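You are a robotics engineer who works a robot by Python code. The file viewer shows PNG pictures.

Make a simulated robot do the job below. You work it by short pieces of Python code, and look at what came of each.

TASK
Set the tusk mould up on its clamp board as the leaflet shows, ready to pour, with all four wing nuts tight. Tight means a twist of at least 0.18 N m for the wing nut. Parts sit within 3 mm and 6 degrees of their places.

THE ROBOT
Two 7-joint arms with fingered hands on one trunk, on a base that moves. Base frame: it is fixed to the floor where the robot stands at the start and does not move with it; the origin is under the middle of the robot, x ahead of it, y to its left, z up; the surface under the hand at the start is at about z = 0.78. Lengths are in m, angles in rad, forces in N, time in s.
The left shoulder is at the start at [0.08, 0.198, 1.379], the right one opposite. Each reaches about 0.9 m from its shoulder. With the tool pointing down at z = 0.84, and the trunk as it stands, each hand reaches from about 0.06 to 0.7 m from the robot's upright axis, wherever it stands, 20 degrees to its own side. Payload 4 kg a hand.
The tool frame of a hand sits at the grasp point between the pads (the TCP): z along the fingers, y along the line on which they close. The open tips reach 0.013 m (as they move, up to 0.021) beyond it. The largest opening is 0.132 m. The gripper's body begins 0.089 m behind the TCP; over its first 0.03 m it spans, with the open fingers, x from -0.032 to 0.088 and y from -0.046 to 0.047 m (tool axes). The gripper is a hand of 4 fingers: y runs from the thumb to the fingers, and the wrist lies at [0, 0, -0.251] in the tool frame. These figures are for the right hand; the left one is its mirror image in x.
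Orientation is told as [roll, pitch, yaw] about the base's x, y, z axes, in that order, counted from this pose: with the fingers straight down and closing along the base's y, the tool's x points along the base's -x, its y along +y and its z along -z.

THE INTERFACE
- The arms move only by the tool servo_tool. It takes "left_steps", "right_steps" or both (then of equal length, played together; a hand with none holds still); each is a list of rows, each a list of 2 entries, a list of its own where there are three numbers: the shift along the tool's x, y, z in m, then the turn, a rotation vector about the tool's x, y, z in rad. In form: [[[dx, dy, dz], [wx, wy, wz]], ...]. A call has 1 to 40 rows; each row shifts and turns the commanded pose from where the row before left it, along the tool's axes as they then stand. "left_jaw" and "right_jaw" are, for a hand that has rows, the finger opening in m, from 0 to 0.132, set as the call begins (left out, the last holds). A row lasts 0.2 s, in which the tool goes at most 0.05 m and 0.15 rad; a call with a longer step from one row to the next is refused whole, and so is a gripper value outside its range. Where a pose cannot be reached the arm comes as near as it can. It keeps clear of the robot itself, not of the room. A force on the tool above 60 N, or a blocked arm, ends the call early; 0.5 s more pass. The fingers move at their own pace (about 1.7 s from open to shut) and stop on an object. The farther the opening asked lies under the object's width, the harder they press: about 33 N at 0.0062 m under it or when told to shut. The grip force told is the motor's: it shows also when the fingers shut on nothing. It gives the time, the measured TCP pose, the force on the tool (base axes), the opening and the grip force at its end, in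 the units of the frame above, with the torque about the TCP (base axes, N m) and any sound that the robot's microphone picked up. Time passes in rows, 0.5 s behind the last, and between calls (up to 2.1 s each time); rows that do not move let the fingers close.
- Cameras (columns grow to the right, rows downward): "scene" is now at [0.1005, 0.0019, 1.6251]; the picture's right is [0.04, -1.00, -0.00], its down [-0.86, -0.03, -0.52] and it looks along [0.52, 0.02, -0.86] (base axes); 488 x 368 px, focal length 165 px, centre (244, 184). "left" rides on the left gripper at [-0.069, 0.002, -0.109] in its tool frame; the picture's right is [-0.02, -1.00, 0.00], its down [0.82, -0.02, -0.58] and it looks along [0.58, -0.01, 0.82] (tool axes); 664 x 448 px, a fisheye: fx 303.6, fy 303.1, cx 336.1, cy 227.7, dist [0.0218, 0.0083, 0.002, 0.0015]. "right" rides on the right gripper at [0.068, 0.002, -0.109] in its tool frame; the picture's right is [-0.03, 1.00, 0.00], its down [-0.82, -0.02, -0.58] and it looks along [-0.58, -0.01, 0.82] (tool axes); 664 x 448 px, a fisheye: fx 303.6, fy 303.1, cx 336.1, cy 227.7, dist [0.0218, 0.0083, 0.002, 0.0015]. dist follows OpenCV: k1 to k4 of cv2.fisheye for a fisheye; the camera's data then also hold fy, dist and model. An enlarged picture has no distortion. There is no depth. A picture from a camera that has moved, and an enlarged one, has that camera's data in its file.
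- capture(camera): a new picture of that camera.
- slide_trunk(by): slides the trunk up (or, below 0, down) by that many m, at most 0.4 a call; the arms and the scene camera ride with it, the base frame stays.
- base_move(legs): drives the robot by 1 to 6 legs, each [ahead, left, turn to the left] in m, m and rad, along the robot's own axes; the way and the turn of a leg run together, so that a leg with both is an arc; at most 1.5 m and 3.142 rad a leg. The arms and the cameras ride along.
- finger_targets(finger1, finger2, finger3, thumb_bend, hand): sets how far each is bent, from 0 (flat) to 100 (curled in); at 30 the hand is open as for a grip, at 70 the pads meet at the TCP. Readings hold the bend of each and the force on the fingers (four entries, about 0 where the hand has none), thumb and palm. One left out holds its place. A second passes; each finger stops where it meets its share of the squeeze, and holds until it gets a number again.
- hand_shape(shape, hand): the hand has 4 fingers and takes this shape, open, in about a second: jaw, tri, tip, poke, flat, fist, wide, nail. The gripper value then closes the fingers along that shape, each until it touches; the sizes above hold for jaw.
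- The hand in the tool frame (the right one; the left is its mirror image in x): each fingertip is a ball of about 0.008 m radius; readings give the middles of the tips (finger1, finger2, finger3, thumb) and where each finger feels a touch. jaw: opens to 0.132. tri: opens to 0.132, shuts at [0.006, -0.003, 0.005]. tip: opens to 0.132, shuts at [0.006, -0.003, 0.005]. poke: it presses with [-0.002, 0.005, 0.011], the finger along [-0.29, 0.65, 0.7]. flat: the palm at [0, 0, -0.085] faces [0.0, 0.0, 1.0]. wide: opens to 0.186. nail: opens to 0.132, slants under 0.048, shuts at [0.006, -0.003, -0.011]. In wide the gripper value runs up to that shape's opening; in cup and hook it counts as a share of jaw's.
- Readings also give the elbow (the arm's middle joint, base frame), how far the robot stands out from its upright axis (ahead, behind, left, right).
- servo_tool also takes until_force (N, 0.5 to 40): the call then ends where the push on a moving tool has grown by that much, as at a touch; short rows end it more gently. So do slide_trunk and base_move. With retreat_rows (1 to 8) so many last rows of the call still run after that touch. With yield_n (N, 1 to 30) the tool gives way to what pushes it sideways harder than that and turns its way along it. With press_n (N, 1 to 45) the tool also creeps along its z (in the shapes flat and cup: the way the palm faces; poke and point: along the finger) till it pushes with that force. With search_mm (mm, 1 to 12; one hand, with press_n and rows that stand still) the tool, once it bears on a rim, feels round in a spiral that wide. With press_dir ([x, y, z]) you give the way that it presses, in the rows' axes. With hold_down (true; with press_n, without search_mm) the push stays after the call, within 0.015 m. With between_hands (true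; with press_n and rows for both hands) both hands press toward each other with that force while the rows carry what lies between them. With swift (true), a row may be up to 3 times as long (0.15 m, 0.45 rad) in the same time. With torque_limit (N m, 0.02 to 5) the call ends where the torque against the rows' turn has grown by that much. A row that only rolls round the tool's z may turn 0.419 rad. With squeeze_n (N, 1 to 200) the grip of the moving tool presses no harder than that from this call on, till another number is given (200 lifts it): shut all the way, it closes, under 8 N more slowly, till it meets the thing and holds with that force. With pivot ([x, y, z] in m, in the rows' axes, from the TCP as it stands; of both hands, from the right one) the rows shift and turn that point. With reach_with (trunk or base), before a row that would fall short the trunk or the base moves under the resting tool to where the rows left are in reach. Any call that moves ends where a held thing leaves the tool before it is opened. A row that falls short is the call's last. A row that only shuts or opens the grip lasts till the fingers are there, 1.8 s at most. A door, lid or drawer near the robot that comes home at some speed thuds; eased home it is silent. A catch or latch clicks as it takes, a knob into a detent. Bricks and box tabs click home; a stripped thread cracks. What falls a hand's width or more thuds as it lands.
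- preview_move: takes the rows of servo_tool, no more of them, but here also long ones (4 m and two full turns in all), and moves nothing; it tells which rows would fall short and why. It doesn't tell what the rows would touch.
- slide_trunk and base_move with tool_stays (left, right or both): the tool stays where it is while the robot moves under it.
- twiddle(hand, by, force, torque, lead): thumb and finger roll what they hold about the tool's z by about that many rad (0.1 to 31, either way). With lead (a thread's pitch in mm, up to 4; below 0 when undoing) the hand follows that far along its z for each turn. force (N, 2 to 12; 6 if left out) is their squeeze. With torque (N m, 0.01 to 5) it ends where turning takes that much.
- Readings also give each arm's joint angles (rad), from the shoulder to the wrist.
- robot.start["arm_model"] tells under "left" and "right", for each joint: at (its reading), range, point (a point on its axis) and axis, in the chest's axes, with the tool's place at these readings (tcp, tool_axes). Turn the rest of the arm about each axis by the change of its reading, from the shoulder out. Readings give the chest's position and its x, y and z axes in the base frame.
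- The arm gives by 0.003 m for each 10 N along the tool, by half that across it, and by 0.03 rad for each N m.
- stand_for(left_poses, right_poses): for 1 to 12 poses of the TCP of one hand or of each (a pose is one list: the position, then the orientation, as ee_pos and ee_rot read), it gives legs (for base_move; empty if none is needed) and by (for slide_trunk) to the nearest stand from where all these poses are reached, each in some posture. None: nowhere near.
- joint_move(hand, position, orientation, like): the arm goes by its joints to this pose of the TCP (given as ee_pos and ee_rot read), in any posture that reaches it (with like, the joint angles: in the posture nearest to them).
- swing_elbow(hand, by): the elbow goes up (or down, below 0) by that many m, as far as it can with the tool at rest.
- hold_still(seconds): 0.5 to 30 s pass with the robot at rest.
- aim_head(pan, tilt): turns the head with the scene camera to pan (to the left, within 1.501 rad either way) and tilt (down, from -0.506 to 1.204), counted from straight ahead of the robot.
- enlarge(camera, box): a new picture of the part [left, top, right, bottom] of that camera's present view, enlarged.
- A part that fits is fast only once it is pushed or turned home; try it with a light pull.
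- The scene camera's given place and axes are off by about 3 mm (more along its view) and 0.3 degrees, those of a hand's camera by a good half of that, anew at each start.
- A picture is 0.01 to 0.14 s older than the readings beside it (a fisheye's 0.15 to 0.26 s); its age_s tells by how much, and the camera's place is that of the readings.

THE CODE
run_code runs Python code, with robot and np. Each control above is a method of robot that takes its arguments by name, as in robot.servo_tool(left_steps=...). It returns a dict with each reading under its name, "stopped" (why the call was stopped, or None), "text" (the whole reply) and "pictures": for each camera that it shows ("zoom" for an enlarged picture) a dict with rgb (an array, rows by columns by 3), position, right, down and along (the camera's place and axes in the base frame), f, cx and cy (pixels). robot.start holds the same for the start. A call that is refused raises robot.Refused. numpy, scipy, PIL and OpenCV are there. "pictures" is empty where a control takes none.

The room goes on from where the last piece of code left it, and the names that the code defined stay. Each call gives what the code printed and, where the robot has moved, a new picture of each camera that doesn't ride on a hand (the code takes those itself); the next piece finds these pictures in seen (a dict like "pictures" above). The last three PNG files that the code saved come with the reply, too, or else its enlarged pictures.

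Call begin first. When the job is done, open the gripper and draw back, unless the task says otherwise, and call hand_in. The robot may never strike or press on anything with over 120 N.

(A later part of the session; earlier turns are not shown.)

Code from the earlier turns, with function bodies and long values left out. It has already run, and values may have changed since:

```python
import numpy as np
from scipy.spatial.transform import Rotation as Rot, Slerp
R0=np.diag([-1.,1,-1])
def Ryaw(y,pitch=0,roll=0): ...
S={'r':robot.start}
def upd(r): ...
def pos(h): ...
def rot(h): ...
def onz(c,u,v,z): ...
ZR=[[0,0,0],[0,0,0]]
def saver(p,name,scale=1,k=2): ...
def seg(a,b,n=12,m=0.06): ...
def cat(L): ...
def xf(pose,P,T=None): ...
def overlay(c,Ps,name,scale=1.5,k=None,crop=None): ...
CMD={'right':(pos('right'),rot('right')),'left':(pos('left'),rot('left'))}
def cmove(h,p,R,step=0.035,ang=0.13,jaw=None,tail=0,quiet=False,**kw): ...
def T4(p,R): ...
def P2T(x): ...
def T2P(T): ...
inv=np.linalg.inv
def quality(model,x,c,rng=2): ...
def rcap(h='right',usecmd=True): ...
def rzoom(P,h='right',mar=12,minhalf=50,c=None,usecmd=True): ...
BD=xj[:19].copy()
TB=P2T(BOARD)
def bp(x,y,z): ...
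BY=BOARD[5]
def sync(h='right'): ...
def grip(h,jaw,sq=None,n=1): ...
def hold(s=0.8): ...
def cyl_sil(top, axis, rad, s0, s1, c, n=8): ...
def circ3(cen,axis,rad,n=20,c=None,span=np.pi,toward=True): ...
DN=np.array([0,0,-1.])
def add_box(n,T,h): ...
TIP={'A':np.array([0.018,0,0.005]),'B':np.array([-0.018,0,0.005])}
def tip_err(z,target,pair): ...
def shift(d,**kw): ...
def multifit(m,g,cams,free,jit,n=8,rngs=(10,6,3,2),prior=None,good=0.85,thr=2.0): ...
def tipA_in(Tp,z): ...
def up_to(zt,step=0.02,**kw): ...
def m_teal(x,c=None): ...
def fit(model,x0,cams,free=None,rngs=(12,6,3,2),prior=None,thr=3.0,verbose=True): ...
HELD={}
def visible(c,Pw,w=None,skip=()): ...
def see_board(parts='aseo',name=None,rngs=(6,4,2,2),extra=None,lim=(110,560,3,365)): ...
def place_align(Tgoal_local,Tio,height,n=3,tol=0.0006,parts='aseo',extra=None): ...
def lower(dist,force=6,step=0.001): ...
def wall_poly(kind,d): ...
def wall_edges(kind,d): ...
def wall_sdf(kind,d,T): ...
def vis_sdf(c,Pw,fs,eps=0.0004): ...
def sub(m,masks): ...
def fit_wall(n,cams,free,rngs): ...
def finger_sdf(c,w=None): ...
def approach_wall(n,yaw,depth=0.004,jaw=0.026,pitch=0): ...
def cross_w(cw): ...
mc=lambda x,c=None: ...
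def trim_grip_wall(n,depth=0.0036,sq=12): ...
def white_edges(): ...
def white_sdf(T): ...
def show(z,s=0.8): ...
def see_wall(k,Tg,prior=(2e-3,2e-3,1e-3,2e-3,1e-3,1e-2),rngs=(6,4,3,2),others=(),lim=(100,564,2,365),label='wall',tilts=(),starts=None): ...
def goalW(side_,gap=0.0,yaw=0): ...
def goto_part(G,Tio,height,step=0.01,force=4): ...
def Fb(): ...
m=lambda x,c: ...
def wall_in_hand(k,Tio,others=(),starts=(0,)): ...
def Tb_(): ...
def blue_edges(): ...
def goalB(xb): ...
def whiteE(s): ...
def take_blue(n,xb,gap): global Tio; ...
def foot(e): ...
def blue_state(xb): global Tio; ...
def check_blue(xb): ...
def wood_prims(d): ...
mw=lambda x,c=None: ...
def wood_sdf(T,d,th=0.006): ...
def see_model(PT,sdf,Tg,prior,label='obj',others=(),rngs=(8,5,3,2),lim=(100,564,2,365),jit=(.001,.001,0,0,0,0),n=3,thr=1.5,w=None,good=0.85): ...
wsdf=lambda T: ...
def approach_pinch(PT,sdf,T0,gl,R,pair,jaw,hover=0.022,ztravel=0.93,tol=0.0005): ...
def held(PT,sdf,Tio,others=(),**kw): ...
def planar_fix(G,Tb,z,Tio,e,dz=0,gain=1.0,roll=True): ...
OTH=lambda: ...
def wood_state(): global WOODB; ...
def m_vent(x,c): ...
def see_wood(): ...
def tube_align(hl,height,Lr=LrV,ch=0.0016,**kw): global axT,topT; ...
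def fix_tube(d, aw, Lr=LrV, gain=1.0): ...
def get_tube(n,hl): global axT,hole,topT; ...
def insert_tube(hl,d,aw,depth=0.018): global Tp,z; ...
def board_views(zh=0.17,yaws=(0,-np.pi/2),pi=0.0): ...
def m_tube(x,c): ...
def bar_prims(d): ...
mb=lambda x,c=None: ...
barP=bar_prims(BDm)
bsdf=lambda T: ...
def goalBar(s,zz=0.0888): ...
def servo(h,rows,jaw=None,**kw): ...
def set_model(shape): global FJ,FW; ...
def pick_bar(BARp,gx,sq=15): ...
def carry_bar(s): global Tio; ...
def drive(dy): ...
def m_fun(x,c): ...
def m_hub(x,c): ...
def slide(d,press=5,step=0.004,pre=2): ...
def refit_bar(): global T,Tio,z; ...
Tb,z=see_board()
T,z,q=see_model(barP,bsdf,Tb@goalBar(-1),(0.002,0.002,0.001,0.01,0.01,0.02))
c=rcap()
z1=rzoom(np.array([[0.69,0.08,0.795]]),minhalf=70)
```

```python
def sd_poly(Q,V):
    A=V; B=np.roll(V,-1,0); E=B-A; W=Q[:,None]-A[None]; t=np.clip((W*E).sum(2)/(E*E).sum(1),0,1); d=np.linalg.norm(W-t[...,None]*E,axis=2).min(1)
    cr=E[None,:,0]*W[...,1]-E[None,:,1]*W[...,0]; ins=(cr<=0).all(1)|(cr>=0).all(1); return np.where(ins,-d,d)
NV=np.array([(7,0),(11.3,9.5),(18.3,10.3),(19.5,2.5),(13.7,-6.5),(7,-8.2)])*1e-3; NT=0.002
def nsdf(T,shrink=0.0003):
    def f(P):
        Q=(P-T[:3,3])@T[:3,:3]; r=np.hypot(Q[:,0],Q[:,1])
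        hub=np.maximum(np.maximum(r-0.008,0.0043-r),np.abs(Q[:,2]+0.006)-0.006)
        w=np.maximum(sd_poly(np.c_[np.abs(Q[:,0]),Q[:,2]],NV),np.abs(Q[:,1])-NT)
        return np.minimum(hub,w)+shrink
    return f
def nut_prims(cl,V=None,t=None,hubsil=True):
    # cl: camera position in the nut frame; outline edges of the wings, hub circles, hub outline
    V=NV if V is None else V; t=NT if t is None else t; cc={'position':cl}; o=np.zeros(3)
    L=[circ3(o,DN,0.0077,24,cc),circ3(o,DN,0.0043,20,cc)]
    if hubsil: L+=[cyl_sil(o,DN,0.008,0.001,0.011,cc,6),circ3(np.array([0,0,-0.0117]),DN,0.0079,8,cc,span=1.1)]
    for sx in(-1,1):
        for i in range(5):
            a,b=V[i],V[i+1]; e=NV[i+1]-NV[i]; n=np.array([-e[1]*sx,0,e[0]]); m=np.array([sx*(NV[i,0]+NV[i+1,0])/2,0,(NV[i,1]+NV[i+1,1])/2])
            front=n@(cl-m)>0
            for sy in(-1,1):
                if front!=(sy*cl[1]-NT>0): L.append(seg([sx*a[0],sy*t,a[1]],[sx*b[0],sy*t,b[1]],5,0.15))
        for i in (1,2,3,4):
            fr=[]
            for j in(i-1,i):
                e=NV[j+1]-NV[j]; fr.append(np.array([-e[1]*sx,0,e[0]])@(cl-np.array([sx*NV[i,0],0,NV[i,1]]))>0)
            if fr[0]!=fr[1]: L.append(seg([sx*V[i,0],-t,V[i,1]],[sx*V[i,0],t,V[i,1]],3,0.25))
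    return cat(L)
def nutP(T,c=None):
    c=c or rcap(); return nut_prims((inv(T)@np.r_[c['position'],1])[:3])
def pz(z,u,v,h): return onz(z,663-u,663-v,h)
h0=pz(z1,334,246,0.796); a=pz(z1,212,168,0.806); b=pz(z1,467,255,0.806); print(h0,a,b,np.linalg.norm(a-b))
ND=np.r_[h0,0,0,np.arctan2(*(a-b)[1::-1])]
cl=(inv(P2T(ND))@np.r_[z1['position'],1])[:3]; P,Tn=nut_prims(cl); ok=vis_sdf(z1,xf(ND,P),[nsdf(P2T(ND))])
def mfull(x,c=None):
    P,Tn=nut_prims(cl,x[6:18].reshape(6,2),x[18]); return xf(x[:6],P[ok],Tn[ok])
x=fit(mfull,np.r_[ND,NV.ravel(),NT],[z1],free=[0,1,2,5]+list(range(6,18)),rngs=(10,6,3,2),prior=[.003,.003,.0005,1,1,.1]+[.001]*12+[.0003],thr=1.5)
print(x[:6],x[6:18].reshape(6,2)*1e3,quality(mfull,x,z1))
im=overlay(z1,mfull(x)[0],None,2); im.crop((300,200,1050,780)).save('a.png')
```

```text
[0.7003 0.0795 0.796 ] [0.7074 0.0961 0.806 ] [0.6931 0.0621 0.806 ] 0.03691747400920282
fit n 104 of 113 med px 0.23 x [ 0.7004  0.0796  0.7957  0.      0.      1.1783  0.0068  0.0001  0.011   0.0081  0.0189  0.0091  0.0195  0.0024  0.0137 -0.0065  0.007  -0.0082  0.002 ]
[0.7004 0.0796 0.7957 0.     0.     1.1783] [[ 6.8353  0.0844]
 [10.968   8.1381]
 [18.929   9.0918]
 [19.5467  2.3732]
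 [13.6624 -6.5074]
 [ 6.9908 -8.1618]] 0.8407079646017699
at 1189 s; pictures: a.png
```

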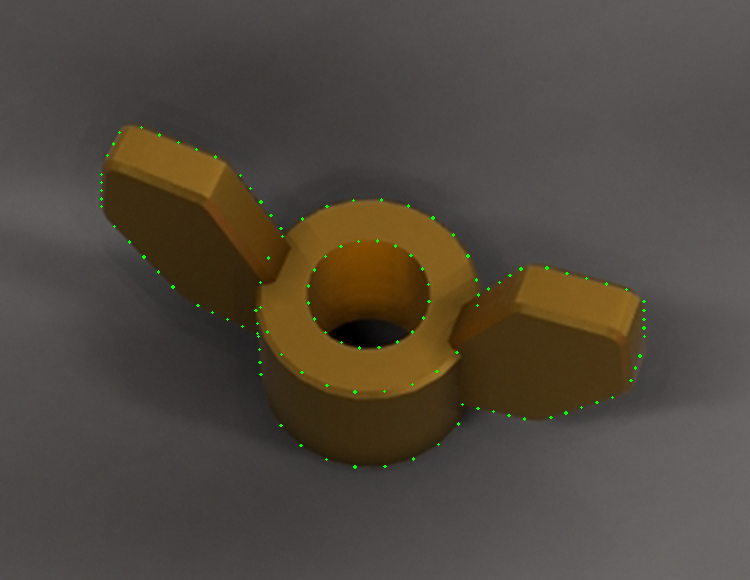

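```python
NV=np.array([(6.85,0.05),(11.0,8.2),(18.9,9.1),(19.55,2.4),(13.7,-6.5),(7,-8.2)])*1e-3; ND=x[:6].copy()
def see_nut(Tg,prior,label='nut',others=(),rngs=(8,5,3,2),jit=(.001,.001,0,0,0,0.02),n=4,thr=1.2,good=0.8,w=None,z=None,hubsil=True):
    c=rcap(); P,T=nut_prims((inv(Tg)@np.r_[c['position'],1])[:3],hubsil=hubsil); Pw=xf(T2P(Tg),P)
    ok=vis_sdf(c,Pw,[nsdf(Tg),finger_sdf(c,w)]+list(others))
    z=z or rzoom(xf(T2P(Tg),P),c=c,mar=8,minhalf=55); m=lambda x,c=None: xf(T2P(Tg@P2T(x)),P[ok],T[ok])
    x,q=multifit(m,np.zeros(6),[z],range(6),jit,rngs=rngs,prior=prior,n=n,good=good,thr=thr)
    print(label,'d(local)',np.round(x*1e3,2),'q',round(q,2),'n',ok.sum()); z['pts']=m(x)[0]
    return Tg@P2T(x),z,q
PRN=(0.002,0.002,0.0006,0.002,0.002,0.1)
GZ=0.0045
def approach_nut(N,jaw=0.016,ztravel=0.86):
    T0=P2T(N); R=Ryaw(N[5]); p=N[:3]+[0,0,GZ]-R@TIP['M']
    up_to(ztravel); cmove('right',[p[0],p[1],max(ztravel,CMD['right'][0][2])],R,jaw=jaw,quiet=True); cmove('right',p+[0,0,0.022],R,step=0.015,quiet=True); hold(0.7)
    for it in range(5):
        T,z,q=see_nut(T0,PRN,rngs=(12,8,5,3,2)); T0=planar(T,N[2]) 
        if q<0.45: overlay(z,z['pts'],'a.png',1); raise Exception('not there')
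        d=tip_err(z,(T@np.r_[0,0,GZ,1])[:3],'M'); dy=(T2P(T)[5]-toolyaw(z['tool'])+np.pi)%(2*np.pi)-np.pi; print('  left',np.round(d*1e3,2),'yaw',round(dy,3))
        if (np.abs(d).max()<0.0005 and abs(dy)<0.02) or it==4: break
        k=1 if it==0 else 0.7
        r=cmove('right',CMD['right'][0]+d*k,Rot.from_rotvec([0,0,dy*k]).as_matrix()@CMD['right'][1],step=0.005,until_force=3,quiet=True); hold(0.6)
        if r['stopped']: raise Exception('touched')
    return T,z
def planar(T,zz):
    p=T2P(T); p[2:5]=[zz,0,0]; return P2T(p)
def toolyaw(Tt): return np.arctan2(-Tt[1,0],-Tt[0,0])
T,z=approach_nut(ND); overlay(z,z['pts'],'a.png',1); saver(rcap(),'b.png',1.5)
```

```text
nut d(local) [-0.11 -0.43  0.45  0.84  0.26 -1.19] q 0.68 n 110
  left [ -0.24  -0.23 -23.47] yaw -0.002
nut d(local) [ 0.16 -0.29 -0.62  0.49  0.1  -0.15] q 0.63 n 109
  left [0.76 0.92 0.53] yaw -0.003
nut d(local) [-0.41  0.45 -0.51  0.12  0.31  0.89] q 0.62 n 116
  left [-0.25 -0.6   0.31] yaw -0.002
nut d(local) [ 0.36 -0.02 -0.43  0.1   0.16 -1.49] q 0.52 n 116
  left [0.65 0.25 0.04] yaw 0.006
nut d(local) [-0.25 -0.21 -1.1   0.05  0.86  1.05] q 0.61 n 109
  left [-0.3  -0.15 -0.26] yaw -0.003
at 1200 s; pictures: scene, a.png, b.png
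```

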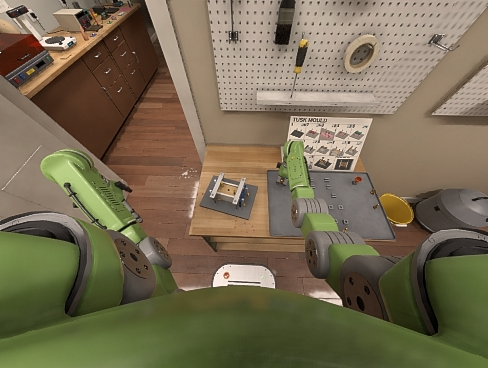

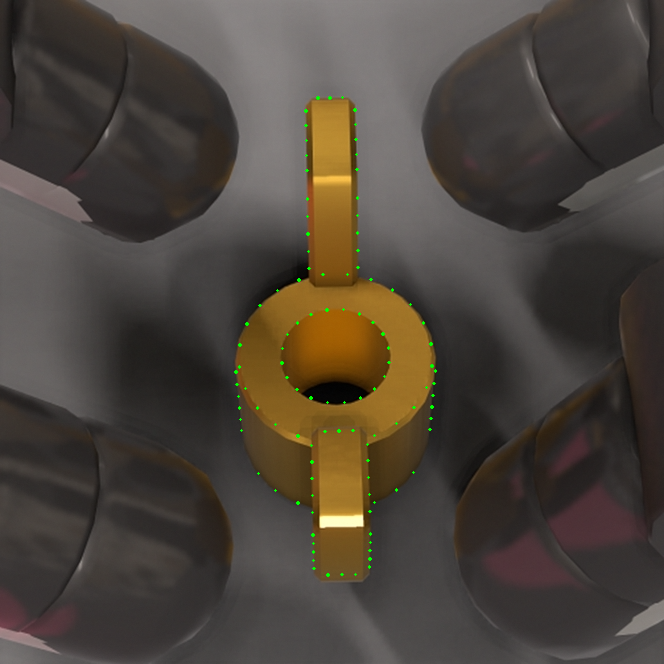

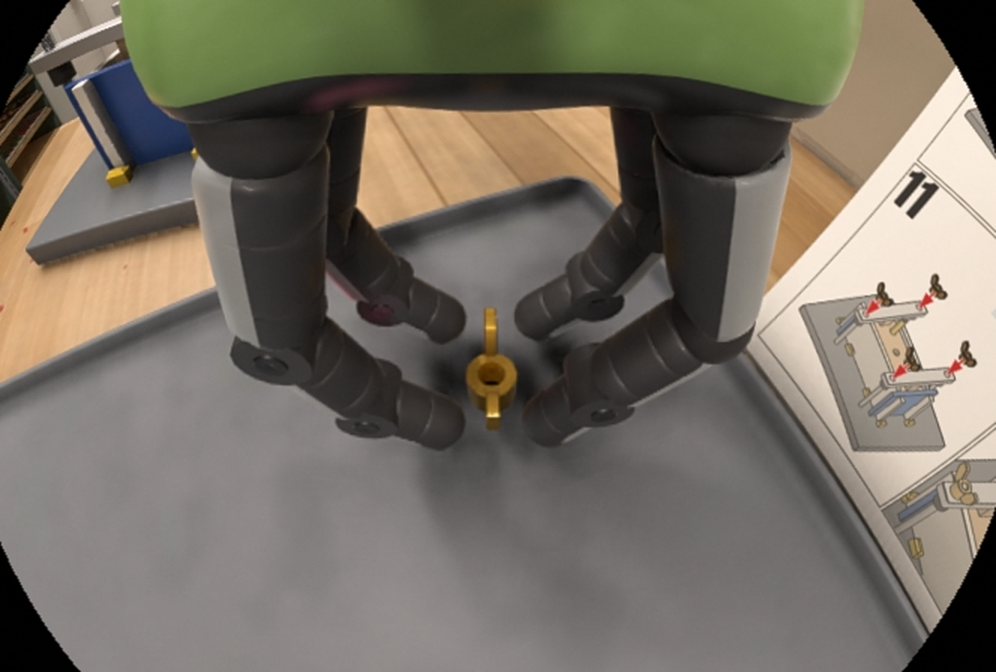

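```python
PRH=(0.002,0.002,0.001,0.05,0.05,0.05)
def held_nut(Tio,**kw):
    T,z,q=see_nut(rcap()['tool']@Tio,PRH,label='held',**kw); Tn=inv(z['tool'])@T
    print('  in hand',np.round(T2P(T4([0,0,0],R0)@Tn)*1e3,1)); return Tn,z
Tio=inv(z['tool'])@T
grip('right',0.0,10,3); r=hold(0.8); print(r['right_mean force'],r['right_finger forces'],r['right_grip_width'])
Tio,z=held_nut(Tio); i1=overlay(z,z['pts'],None,1)
shift([0,0,0.008],step=0.002,quiet=True); r=hold(0.8); print(r['right_mean force'],r['right_finger forces'],r.get('right_touch'),r['right_fingertips'])
Tio,z=held_nut(Tio); i2=overlay(z,z['pts'],None,1); i1.save('a.png'); i2.save('b.png')
```

```text
right t 1201.0 p [0.7012 0.0795 0.8046] rpy [ 0.001 -0.001  1.181] F [-0.5, 1.1, 0.1] T [0.01, 0.01, 0.01] w 0.001 g 10.0 stop None
  fingers [8.8, 9.1, 8.9, 0.0, 8.9, 0.0] [[0.0172, 0.008, 0.0054], [-0.0181, 0.0074, 0.0051], [-0.0176, -0.0079, 0.0053], [0.0188, -0.007, 0.0045]] [[0.0193, 0.002, 0.0043], [-0.0178, 0.0014, 0.0049], [-0.019, -0.0035, 0.0048], [0.0179, -0.0017, 0.0049]]
[0.32, 0.02, 0.39] [8.7, 9.1, 9.0, 0.1, 8.8, 0.1] 0.001
held d(local) [ 0.06 -0.31  0.74 14.3   8.99 -5.69] q 0.67 n 60
  in hand [-0.2 -0.1 -9.  15.3 10.9 -8.3]
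[-0.08, 0.11, -0.17] [8.6, 9.0, 8.9, 0.0, 8.8, 0.1] [[0.0183, 0.0016, 0.0053], [-0.0178, 0.0003, 0.0049], [-0.019, -0.0029, 0.0044], [0.0181, -0.0018, 0.0046]] [[0.0172, 0.008, 0.0054], [-0.0181, 0.0074, 0.0051], [-0.0176, -0.0079, 0.0053], [0.0188, -0.007, 0.0045]]
held d(local) [-0.15 -0.02  0.27  3.85 -1.24  5.86] q 0.57 n 67
  in hand [-0.4 -0.1 -8.7 19.2  9.6 -2.5]
at 1204 s; pictures: scene, a.png, b.png
```

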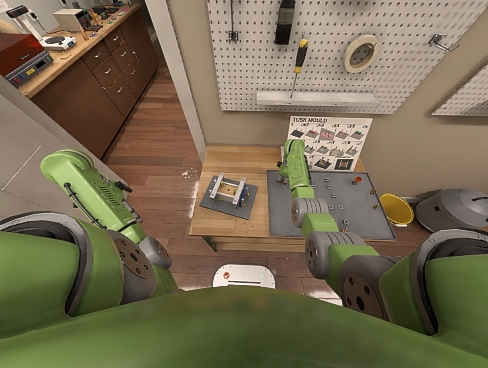

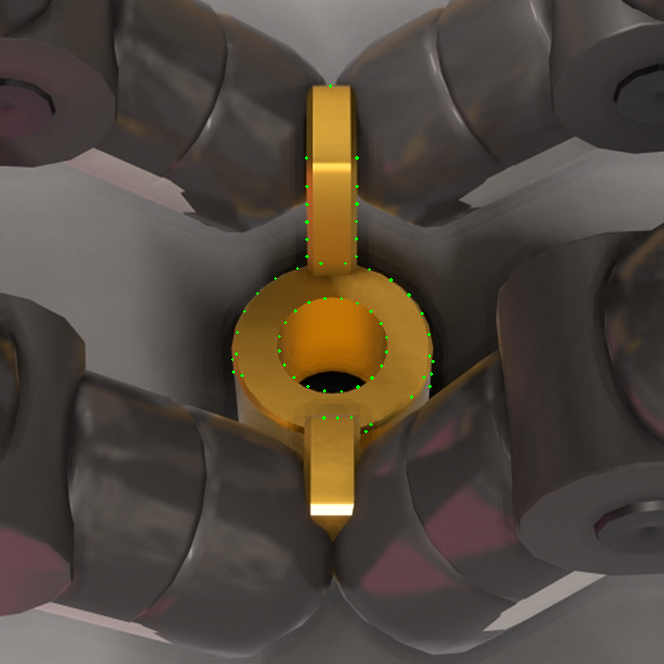

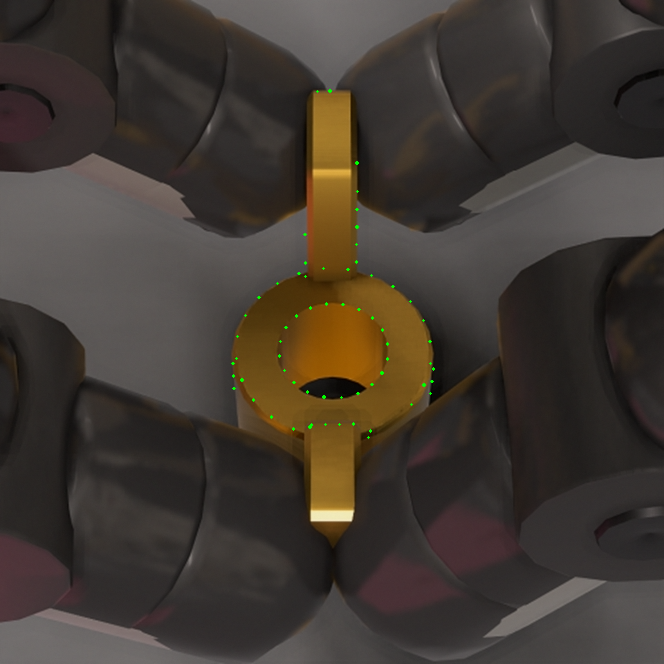

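```python
def held_nut(Tio,prior=(0.002,0.002,0.001,0.02,0.02,0.03),rngs=(8,5,3,2)):
    c=rcap(); Tg=c['tool']@Tio; cl=(inv(Tg)@np.r_[c['position'],1])[:3]; P,T=nut_prims(cl,hubsil=False); sx=np.sign(cl[0])
    keep=((P[:,0]*sx<0.004)&(P[:,2]>-0.0005))|(P[:,2]>0.0045)|(np.hypot(P[:,0],P[:,1])<0.005); P,T=P[keep],T[keep]
    P,T=cat([(P,T),seg([sx*NV[2,0],-NT,NV[2,1]],[sx*NV[2,0],NT,NV[2,1]],3,0.25),seg([-sx*NV[1,0],-NT,NV[1,1]],[-sx*NV[1,0],NT,NV[1,1]],3,0.25),circ3(np.array([0,0,-0.012]),DN,0.0043,7,{'position':cl},span=0.6,toward=False)])
    ok=vis_sdf(c,xf(T2P(Tg),P),[nsdf(Tg)]); P,T=P[ok],T[ok]
    z=rzoom(xf(T2P(Tg),P),c=c,mar=8,minhalf=55); m=lambda x,c=None: xf(T2P(Tg@P2T(x)),P,T)
    x,q=multifit(m,np.zeros(6),[z],range(6),(.0005,.0005,0,0,0,0.01),rngs=rngs,prior=prior,n=3,good=0.7,thr=1.2); z['pts']=m(x)[0]
    Tn=inv(z['tool'])@Tg@P2T(x); print('  in hand',np.round(T2P(T4([0,0,0],R0)@Tn)*1e3,1),'q',round(q,2)); return Tn,z
Tio0=inv(T4([0,0,0],R0))@P2T(np.array([0,0,-0.0092,0,0,0]))
Tio,z=held_nut(Tio0); overlay(z,z['pts'],'a.png',1)
up_to(0.95,step=0.015); hold(0.5); Tio,z=held_nut(Tio0)
STUD={'NR':(-0.058,0.062),'FR':(-0.058,-0.062),'NL':(0.058,0.062),'FL':(0.058,-0.062)}
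st=bp(*STUD['NR'],0.1012); print(st)
cmove('right',[st[0],st[1],0.95],Ryaw(1.18),quiet=True); hold(0.6); print(S['r']['right_joint angles'])
Tio,z=held_nut(Tio0); saver(rcap(),'b.png',1.5)
```

```text
in hand [-0.3 -0.1 -8.8 13.3  5.6 -9.2] q 0.56
  in hand [-0.3 -0.1 -8.8 13.2  4.9 -8.5] q 0.49
[0.5247 0.3294 0.8978]
[-0.627, -0.08, 0.922, 1.161, 2.021, 2.667, -0.103]
  in hand [-0.1 -0.  -8.9  3.1 -0.9 -4.2] q 0.55
at 1210 s; pictures: scene, a.png, b.png
```

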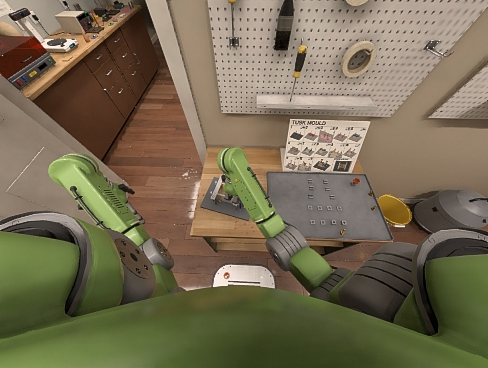

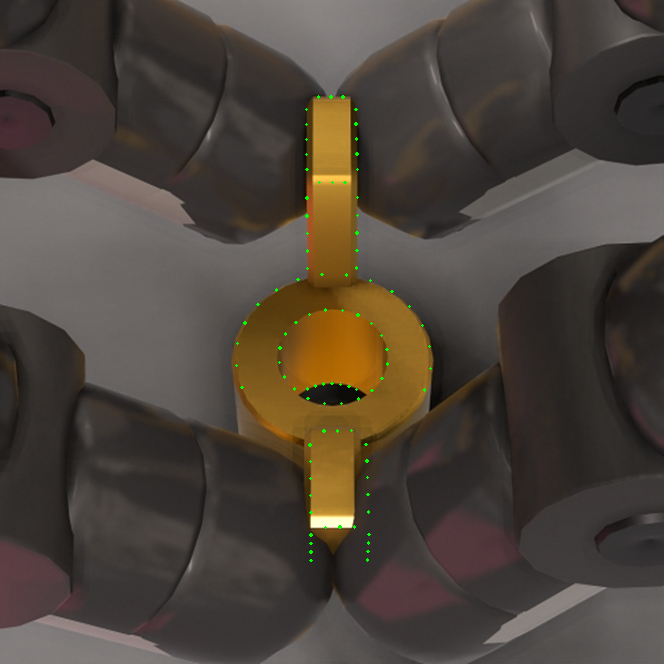

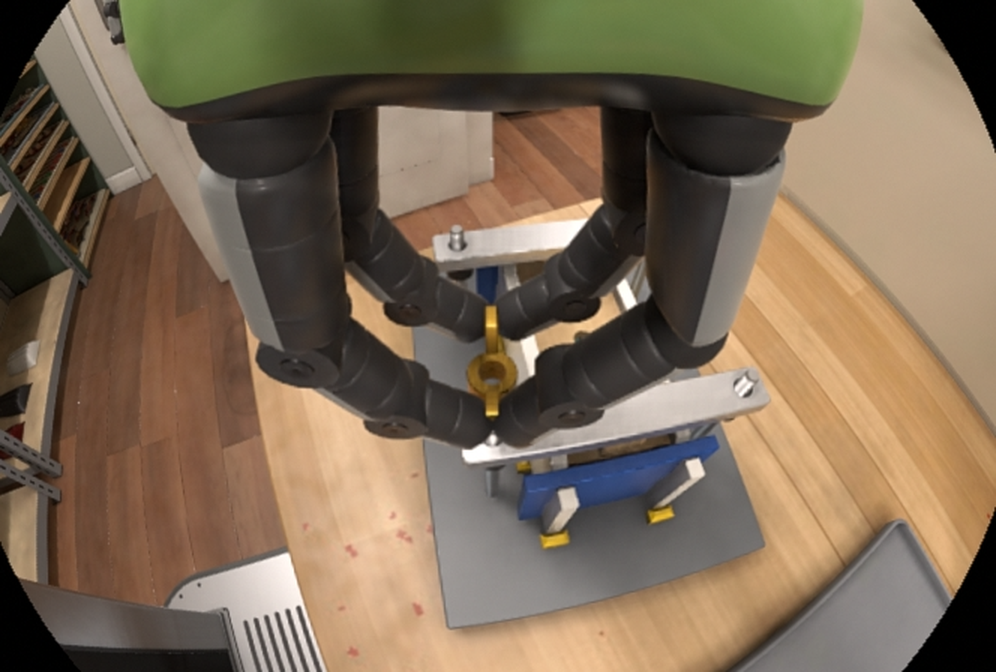

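```python
R=Ryaw(BY); off=R@np.array([0.030,0,0])
cmove('right',st+off+[0,0,0.0092+0.012+0.012],R,step=0.015,quiet=True); hold(0.8)
Tb,z=see_board(); overlay(z,z['pts'],'a.png',1); saver(rcap(),'b.png',1.5)
```

```text
board d [-0.43  0.82 -0.13  0.01 -0.04  0.1 ] q 0.76 n 123
at 1212 s; pictures: scene, a.png, b.png
```

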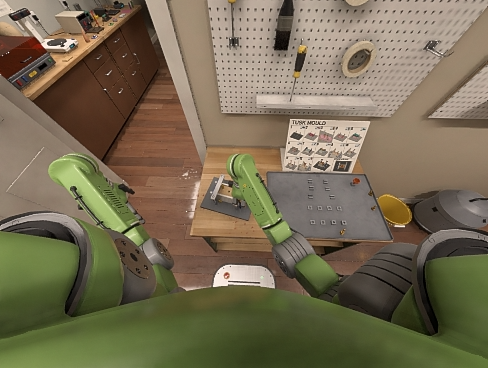

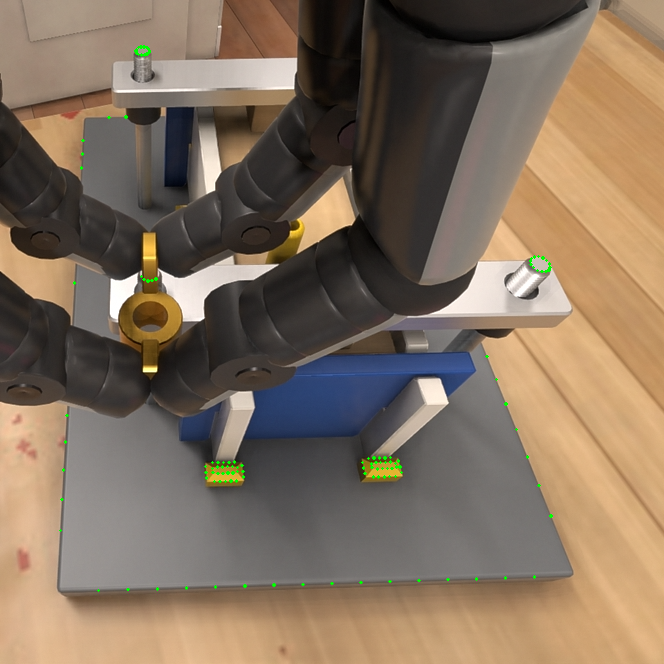

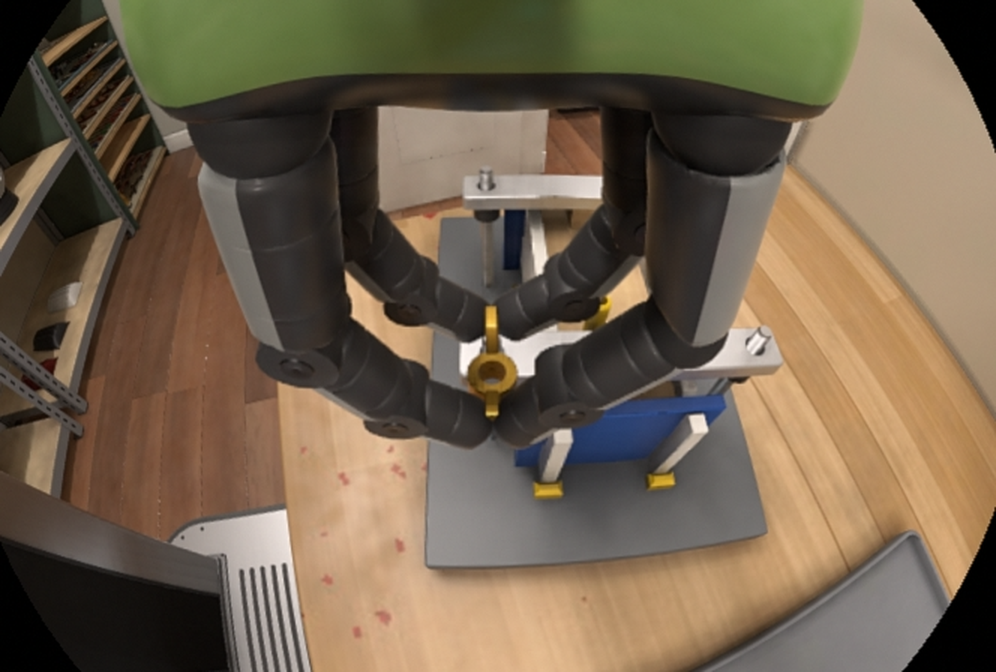

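```python
HELD['nut']=(Tio0@T4([0,0,-0.001],np.eye(3)),[.02,.008,.011])
off=R@np.array([-0.030,0,0])
cmove('right',st+off+[0,0,0.0092+0.012+0.012],R,step=0.015,quiet=True); hold(0.8)
def m_stud(x,c): return cat([circ3(x[:3],DN,x[3],20,c),cyl_sil(x[:3],DN,0.004,0.002,0.010,c,8)])
def see_stud(name,Tb):
    g=(Tb@np.r_[STUD[name],0.1012,1])[:3]; z=rzoom(g[None],minhalf=55)
    x=fit(m_stud,np.r_[g,BD[16]],[z],rngs=(8,5,3,2),prior=[.002,.002,.0002,.0005],thr=1.5,verbose=False)
    print('stud',np.round((inv(Tb)@np.r_[x[:3],1])[:3]*1e3,2),x[3],quality(m_stud,x,z)); z['pts']=m_stud(x,z)[0]; return x,z
Tb,z=see_board(); x,z2=see_stud('NR',Tb); overlay(z,z['pts'],'a.png',1); overlay(z2,z2['pts'],'b.png',1); print(BD[13:17])
```

```text
board d [-0.43 -0.09  0.04  0.01 -0.04 -0.28] q 0.9 n 141
stud [-58.22  61.96 101.19] 0.002945558142341821 0.9166666666666666
[0.058  0.062  0.1012 0.003 ]
at 1214 s; pictures: scene, a.png, b.png
```

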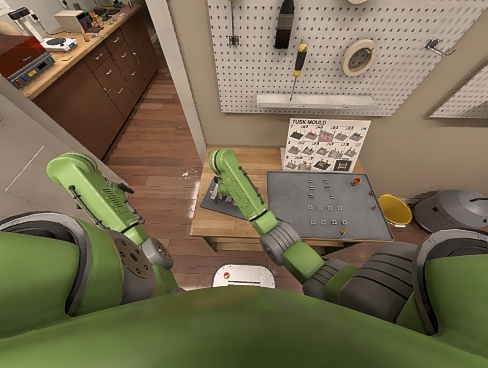

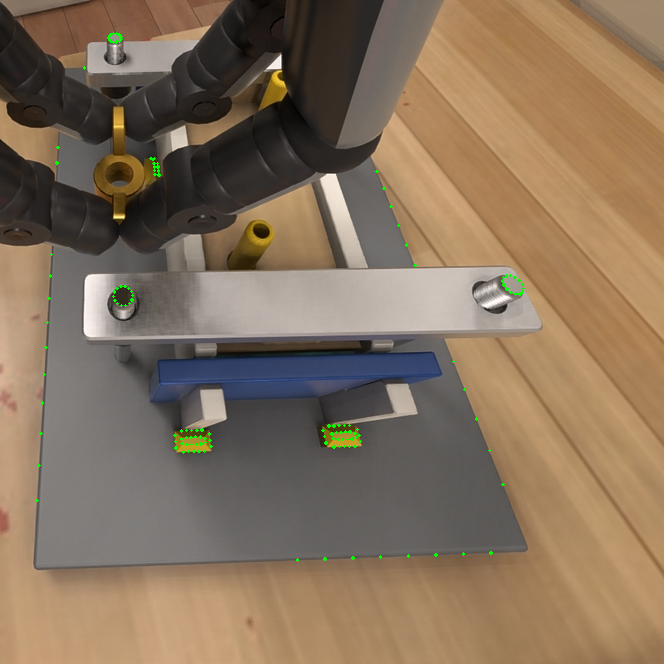

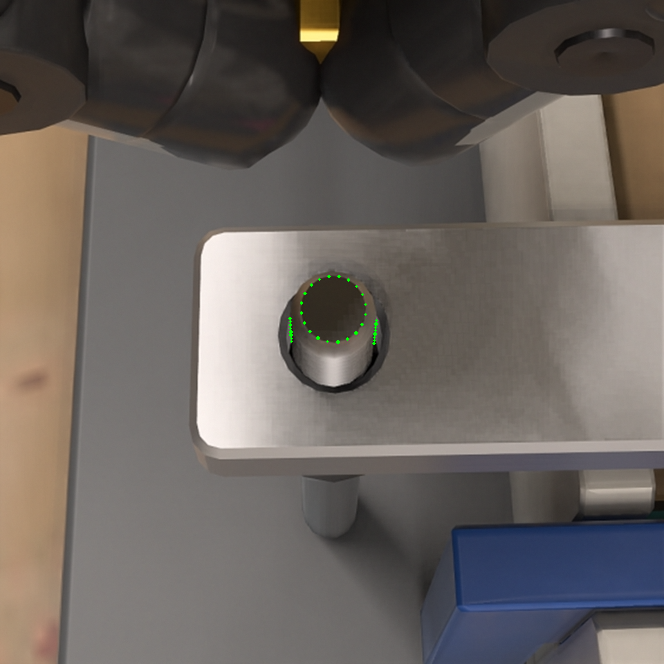

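```python
Tio,z=held_nut(Tio0); e=T2P(T4([0,0,0],R0)@Tio); e[3:]=0; Tio=inv(T4([0,0,0],R0))@P2T(e)
def goalNut(name,yaw=0.0): return P2T(np.array([*STUD[name],0.1132,0,0,yaw]))
G=goalNut('NR'); goto_part(G,Tio,0.012,step=0.01,force=None); goto_part(G,Tio,0.004,step=0.003)
Tb,z,e=place_align(G,Tio,0.004,n=4,tol=0.0004)
lower(0.016,3,step=0.001)
Tio2,z2=held_nut(Tio0); Tb,z,e=place_align(G,Tio,0.0,n=0); overlay(z,z['pts'],'a.png',1); overlay(z2,z2['pts'],'b.png',1)
```

```text
in hand [-0.1 -0.  -8.9  3.7  0.  -4.1] q 0.55
board d [-0.35 -0.78  0.51 -0.02  0.04 -0.18] q 0.82 n 121
  part vs goal [-1.32  0.23  5.26  0.42  1.48 -0.86]
board d [-0.   -0.54  0.07 -0.03  0.05  0.13] q 0.77 n 122
  part vs goal [-0.26  0.4   4.48  0.51  2.48 -1.13]
board d [-0.03 -0.45  0.08 -0.03  0.05  0.11] q 0.8 n 122
  part vs goal [-0.29  0.37  4.47  0.53  2.5  -1.07]
board d [-0.03 -0.45  0.08 -0.03  0.05  0.15] q 0.8 n 122
  part vs goal [-0.29  0.36  4.47  0.51  2.47 -1.16]
board d [-1.18  0.93  0.24  0.03  0.01 -0.52] q 0.79 n 126
  part vs goal [ 0.33 -1.12  4.51  0.48 -2.94  4.06]
  >> ["stopped in row 16 (right hand): the force on the tool changed by as much as was asked; the commanded pose now lies on the row's line, as far along as the tool got"]
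lower: stopped dz -9.4 F [-0.39, -0.39, -0.01] T [0.02, 0.02, -0.01]
  in hand [-0.   0.  -9.2 19.2 21.7 -7.4] q 0.48
board d [-1.04 -0.18 -0.12  0.03 -0.01 -0.51] q 0.85 n 124
  part vs goal [ 0.11 -0.29 -7.1   0.59 -2.63  4.18]
at 1225 s; pictures: scene, a.png, b.png
```

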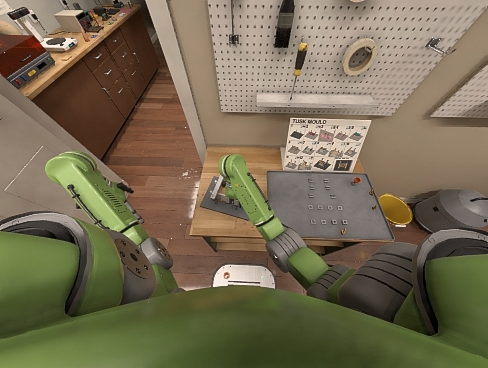

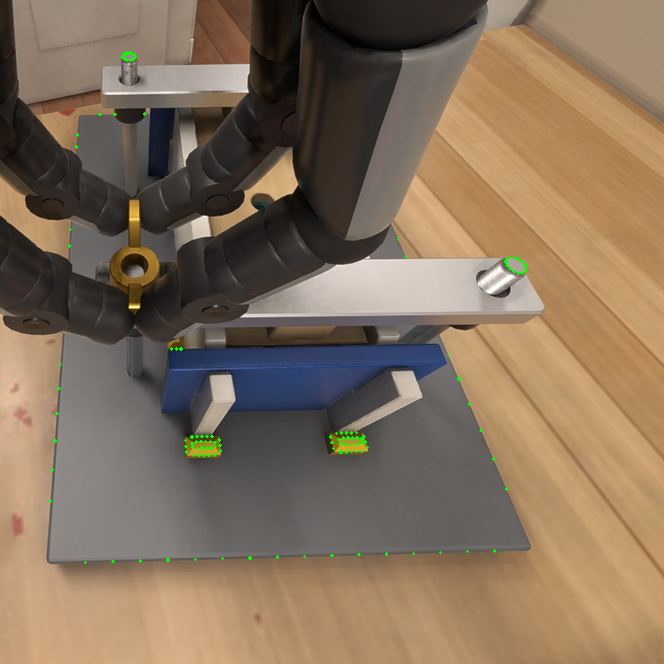

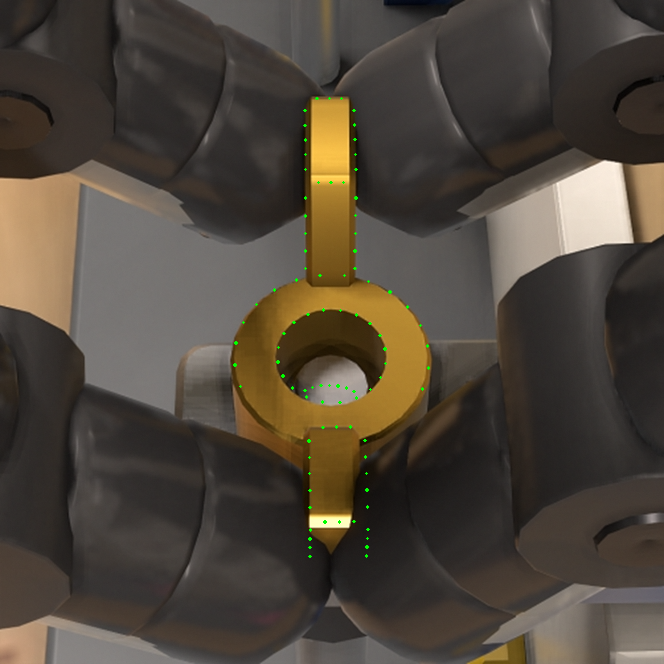

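```python
def yawc(): return S['yaw']
S['yaw']=BY
def turn(d,lead=0.0,step=0.2,show=True,**kw):
    # d>0: clockwise from above
    n=max(1,int(np.ceil(abs(d)/step))); y0=toolyaw(T4(pos('right'),rot('right')))
    r=servo('right',[[[0,0,lead*d/n/2/np.pi],[0,0,d/n]]]*n,**kw); f=r['right_ft_force']; t=r['right_wrist_torque']; st=r['stopped']
    y1=toolyaw(T4(pos('right'),rot('right'))); dy=(y0-y1-d+np.pi)%(2*np.pi)-np.pi+d; S['yaw']-=dy
    if show: print('turned %.3f yaw %.3f'%(dy,S['yaw']),'p',pos('right'),'F',f,'T',t,'q7',r['right_joint angles'][6],'ff',r['right_finger forces'],st)
    return r,dy
p_start=pos('right').copy()
for k in range(4):
    r,dy=turn(0.77,press_n=3,torque_limit=0.12)
    if r['stopped']: break
r=hold(0.8); sync(); print(r['right_mean force'],r['right_wrist_torque'],pos('right')-p_start)
Tio2,z2=held_nut(Tio0); overlay(z2,z2['pts'],'a.png',1); saver(rcap(),'b.png',1.5)
```

```text
turned 0.771 yaw 0.551 p [0.5242 0.3299 0.9114] F [-0.4, 0.4, 1.6] T [0.0, 0.05, 0.03] q7 0.569 ff [8.4, 9.8, 8.8, 0.1, 9.1, 0.2] None
turned 0.772 yaw -0.221 p [0.5243 0.3297 0.9113] F [0.1, 0.4, 2.7] T [0.01, -0.02, 0.03] q7 1.278 ff [8.4, 9.8, 8.9, 0.0, 9.3, 0.0] None
turned 0.771 yaw -0.992 p [0.5259 0.3287 0.911 ] F [-0.7, -0.4, 1.9] T [-0.01, 0.01, 0.03] q7 1.99 ff [8.3, 9.8, 9.1, 0.0, 9.3, 0.0] None
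turned 0.768 yaw -1.760 p [0.5257 0.3287 0.9107] F [0.8, -1.5, 2.5] T [-0.08, -0.01, 0.0] q7 2.702 ff [8.5, 10.1, 9.0, 0.0, 9.1, 0.0] None
[-0.54, -2.13, 3.47] [-0.04, 0.0, 0.02] [ 0.0017 -0.0013 -0.0011]
  in hand [ 0.  -0.1 -8.7  7.5  2.2 -2.4] q 0.47
at 1231 s; pictures: scene, a.png, b.png
```

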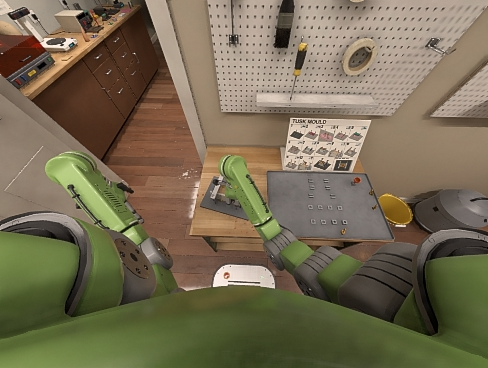

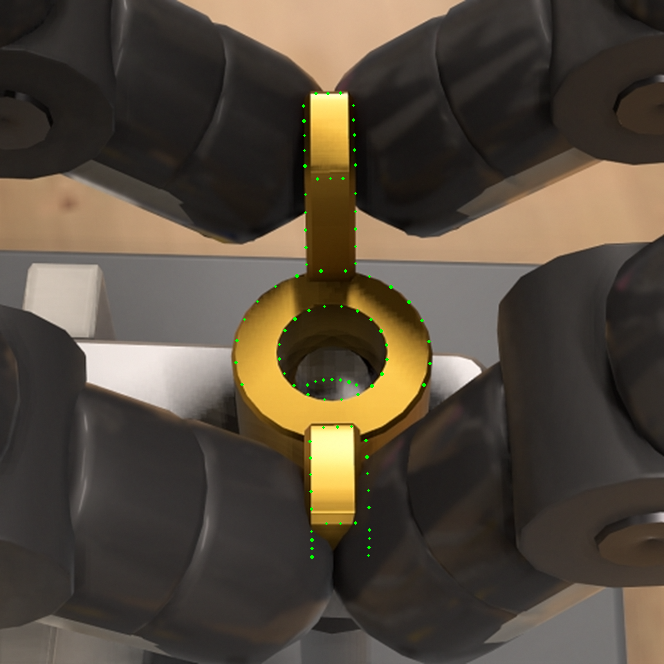

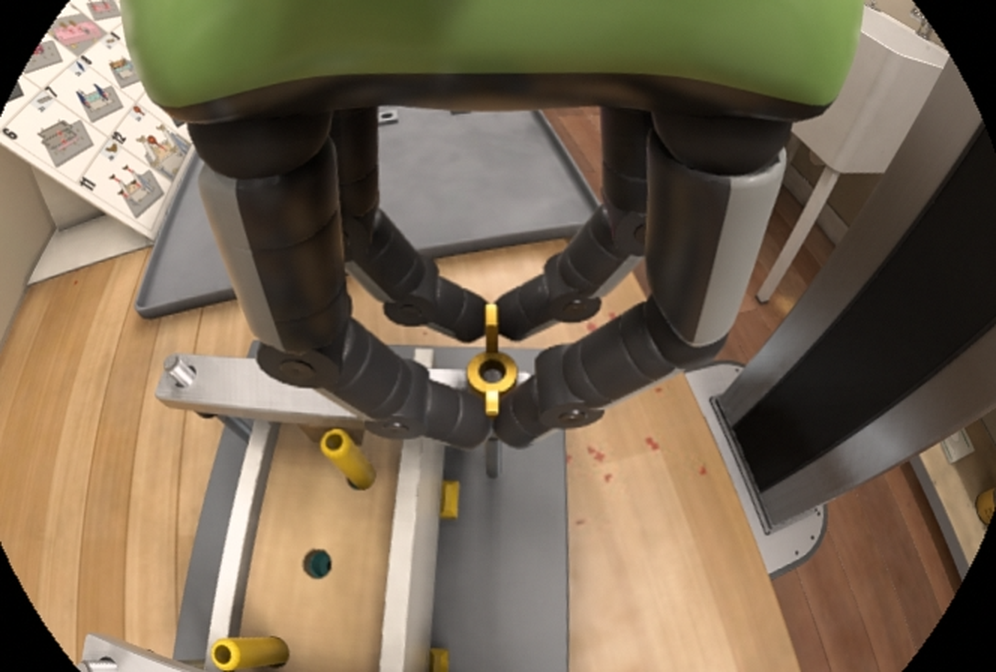

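```python
z0=pos('right')[2]
for k in range(2):
    shift([0,0,0.0012],quiet=True); r=hold(0.6); print((pos('right')[2]-z0)*1e3,r['right_mean force'],r['right_wrist_torque'])
    if r['right_mean force'][2]<-2: break
```

```text
0.200000000000089 [-0.12, -0.15, 0.89] [-0.07, 0.01, 0.02]
0.40000000000006697 [-2.02, -2.09, -1.97] [-0.03, -0.02, -0.03]
at 1233 s; pictures: scene
```

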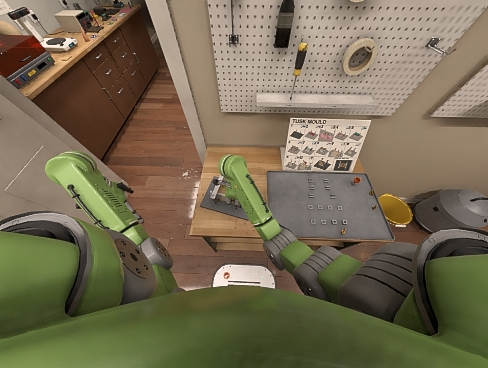

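```python
shift([0,0,-0.0008],quiet=True); HELD.clear()
def unwind(name,d=np.pi):
    r=servo('right',[ZR],jaw=0.042); w=r['right_grip_width']
    if w<0.038: r=servo('right',[ZR]*2)
    assert r['right_grip_width']>0.038
    turn(-d,step=0.4,show=False); hold(0.6); sync()
def nut_on(name,zrel=-0.009):
    # pose of the nut on its stud, seen from the open hand
    c=rcap(); Tt=c['tool']; y=toolyaw(Tt); g=bp(*STUD[name],0); g[2]=Tt[2,3]+zrel
    T,z,q=see_nut(P2T(np.r_[g,0,0,y]),(0.002,0.002,0.002,0.002,0.002,0.2),rngs=(14,8,5,3,2),jit=(.0007,.0007,.0007,0,0,0.04),n=6,good=0.6)
    return T,z,q
unwind('NR'); print(S['yaw'],S['r']['right_joint angles'],pos('right'))
T,z,q=nut_on('NR'); Tb,zb=see_board(); print('nut in board',np.round(T2P(inv(Tb)@T)*1e3,1))
overlay(z,z['pts'],'a.png',1); saver(rcap(),'b.png',1.5)
```

```text
1.3837000000000004 [-0.623, -0.024, 0.73, 1.253, 2.126, 2.545, -0.208] [0.5264 0.3286 0.911 ]
nut d(local) [ -0.05   0.48  -0.45  -0.34   0.72 -19.88] q 0.69 n 109
board d [-0.55 -0.36 -0.15  0.04 -0.03 -0.96] q 0.83 n 183
nut in board [-57.7  62.  104.9  -0.4   0.7  43.2]
at 1238 s; pictures: scene, a.png, b.png
```

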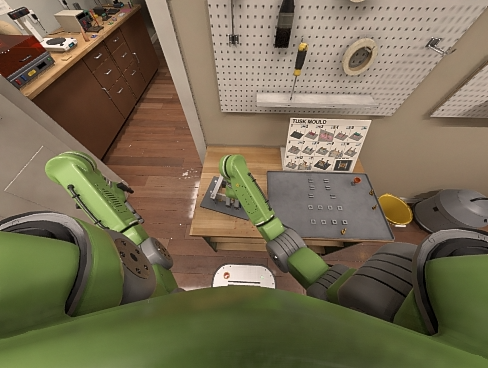

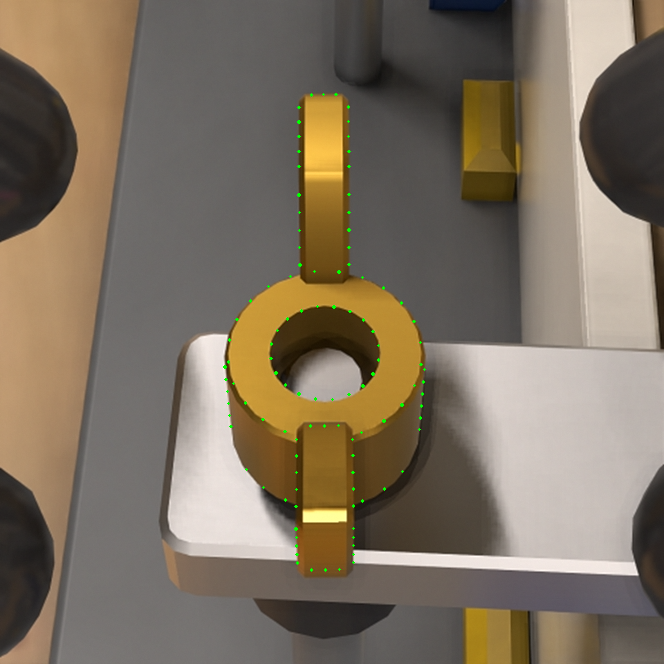

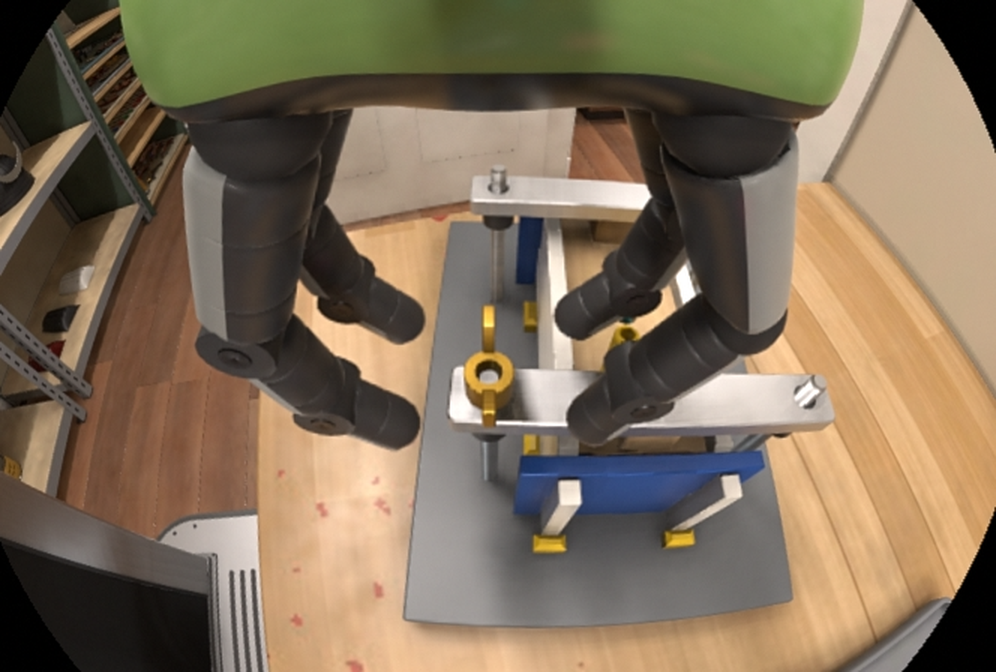

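```python
NLOG={}
def regrip(name,T=None,z=None,sq=10):
    for it in range(3):
        if T is None: T,z,q=nut_on(name)
        d=tip_err(z,(T@np.r_[0,0,GZ,1])[:3],'M'); dy=(T2P(T)[5]-toolyaw(z['tool'])+np.pi)%(2*np.pi)-np.pi
        if (np.abs(d).max()<0.0008 and abs(dy)<0.03) or it==2: break
        assert np.abs(d).max()<0.005 and abs(dy)<0.4
        cmove('right',CMD['right'][0]+d*0.8,Ryaw(toolyaw(T4(*CMD['right']))+dy),step=0.004,quiet=True); S['yaw']+=dy; hold(0.6); T=None
    r=servo('right',[ZR]*2,jaw=0.0,squeeze_n=sq); r=hold(0.5)
    print('  regrip: off',np.round(d*1e3,1),round(dy,3),'F',r['right_mean force'],'T',r['right_wrist_torque'],'ff',r['right_finger forces'],'w',r['right_grip_width']); return r
def nut_state(name):
    T,z,q=nut_on(name); Tb,zb=see_board(); e=T2P(inv(Tb)@T); print('  nut in board',np.round(e*1e3,1)); NLOG.setdefault(name,[]).append(e); return T,z,e
regrip('NR',T,z)
for k in range(2):
    r,dy=turn(np.pi/2,press_n=2,torque_limit=0.10,step=0.13)
    if r['stopped']: break
if not r['stopped']:
    unwind('NR'); T,z,e=nut_state('NR'); overlay(z,z['pts'],'a.png',1)
```

```text
nut d(local) [-0.25  0.31 -1.07  0.28  0.95 -0.55] q 0.61 n 116
  regrip: off [ 0.2  0.2 -0.6] -0.001 F [0.49, -0.35, -0.08] T [-0.04, 0.04, 0.0] ff [9.3, 7.7, 8.3, 0.0, 8.8, 0.1] w 0.0013
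turned 1.571 yaw -0.207 p [0.525  0.3296 0.9091] F [-0.8, -1.7, 2.1] T [-0.02, 0.0, 0.04] q7 1.243 ff [9.0, 8.3, 8.3, 0.0, 10.6, 0.0] None
turned 1.571 yaw -1.778 p [0.5246 0.3295 0.9087] F [-0.6, -4.4, 3.5] T [-0.06, -0.02, -0.01] q7 2.704 ff [9.8, 8.7, 7.7, 0.0, 10.4, 0.1] None
nut d(local) [ -0.5    0.86   0.65  -0.13   0.66 -27.01] q 0.51 n 116
board d [-1.06 -0.66 -0.16  0.06 -0.03 -0.41] q 0.86 n 180
  nut in board [-57.7  61.9 104.1  -0.2   0.7  20. ]
at 1252 s; pictures: scene, a.png
```

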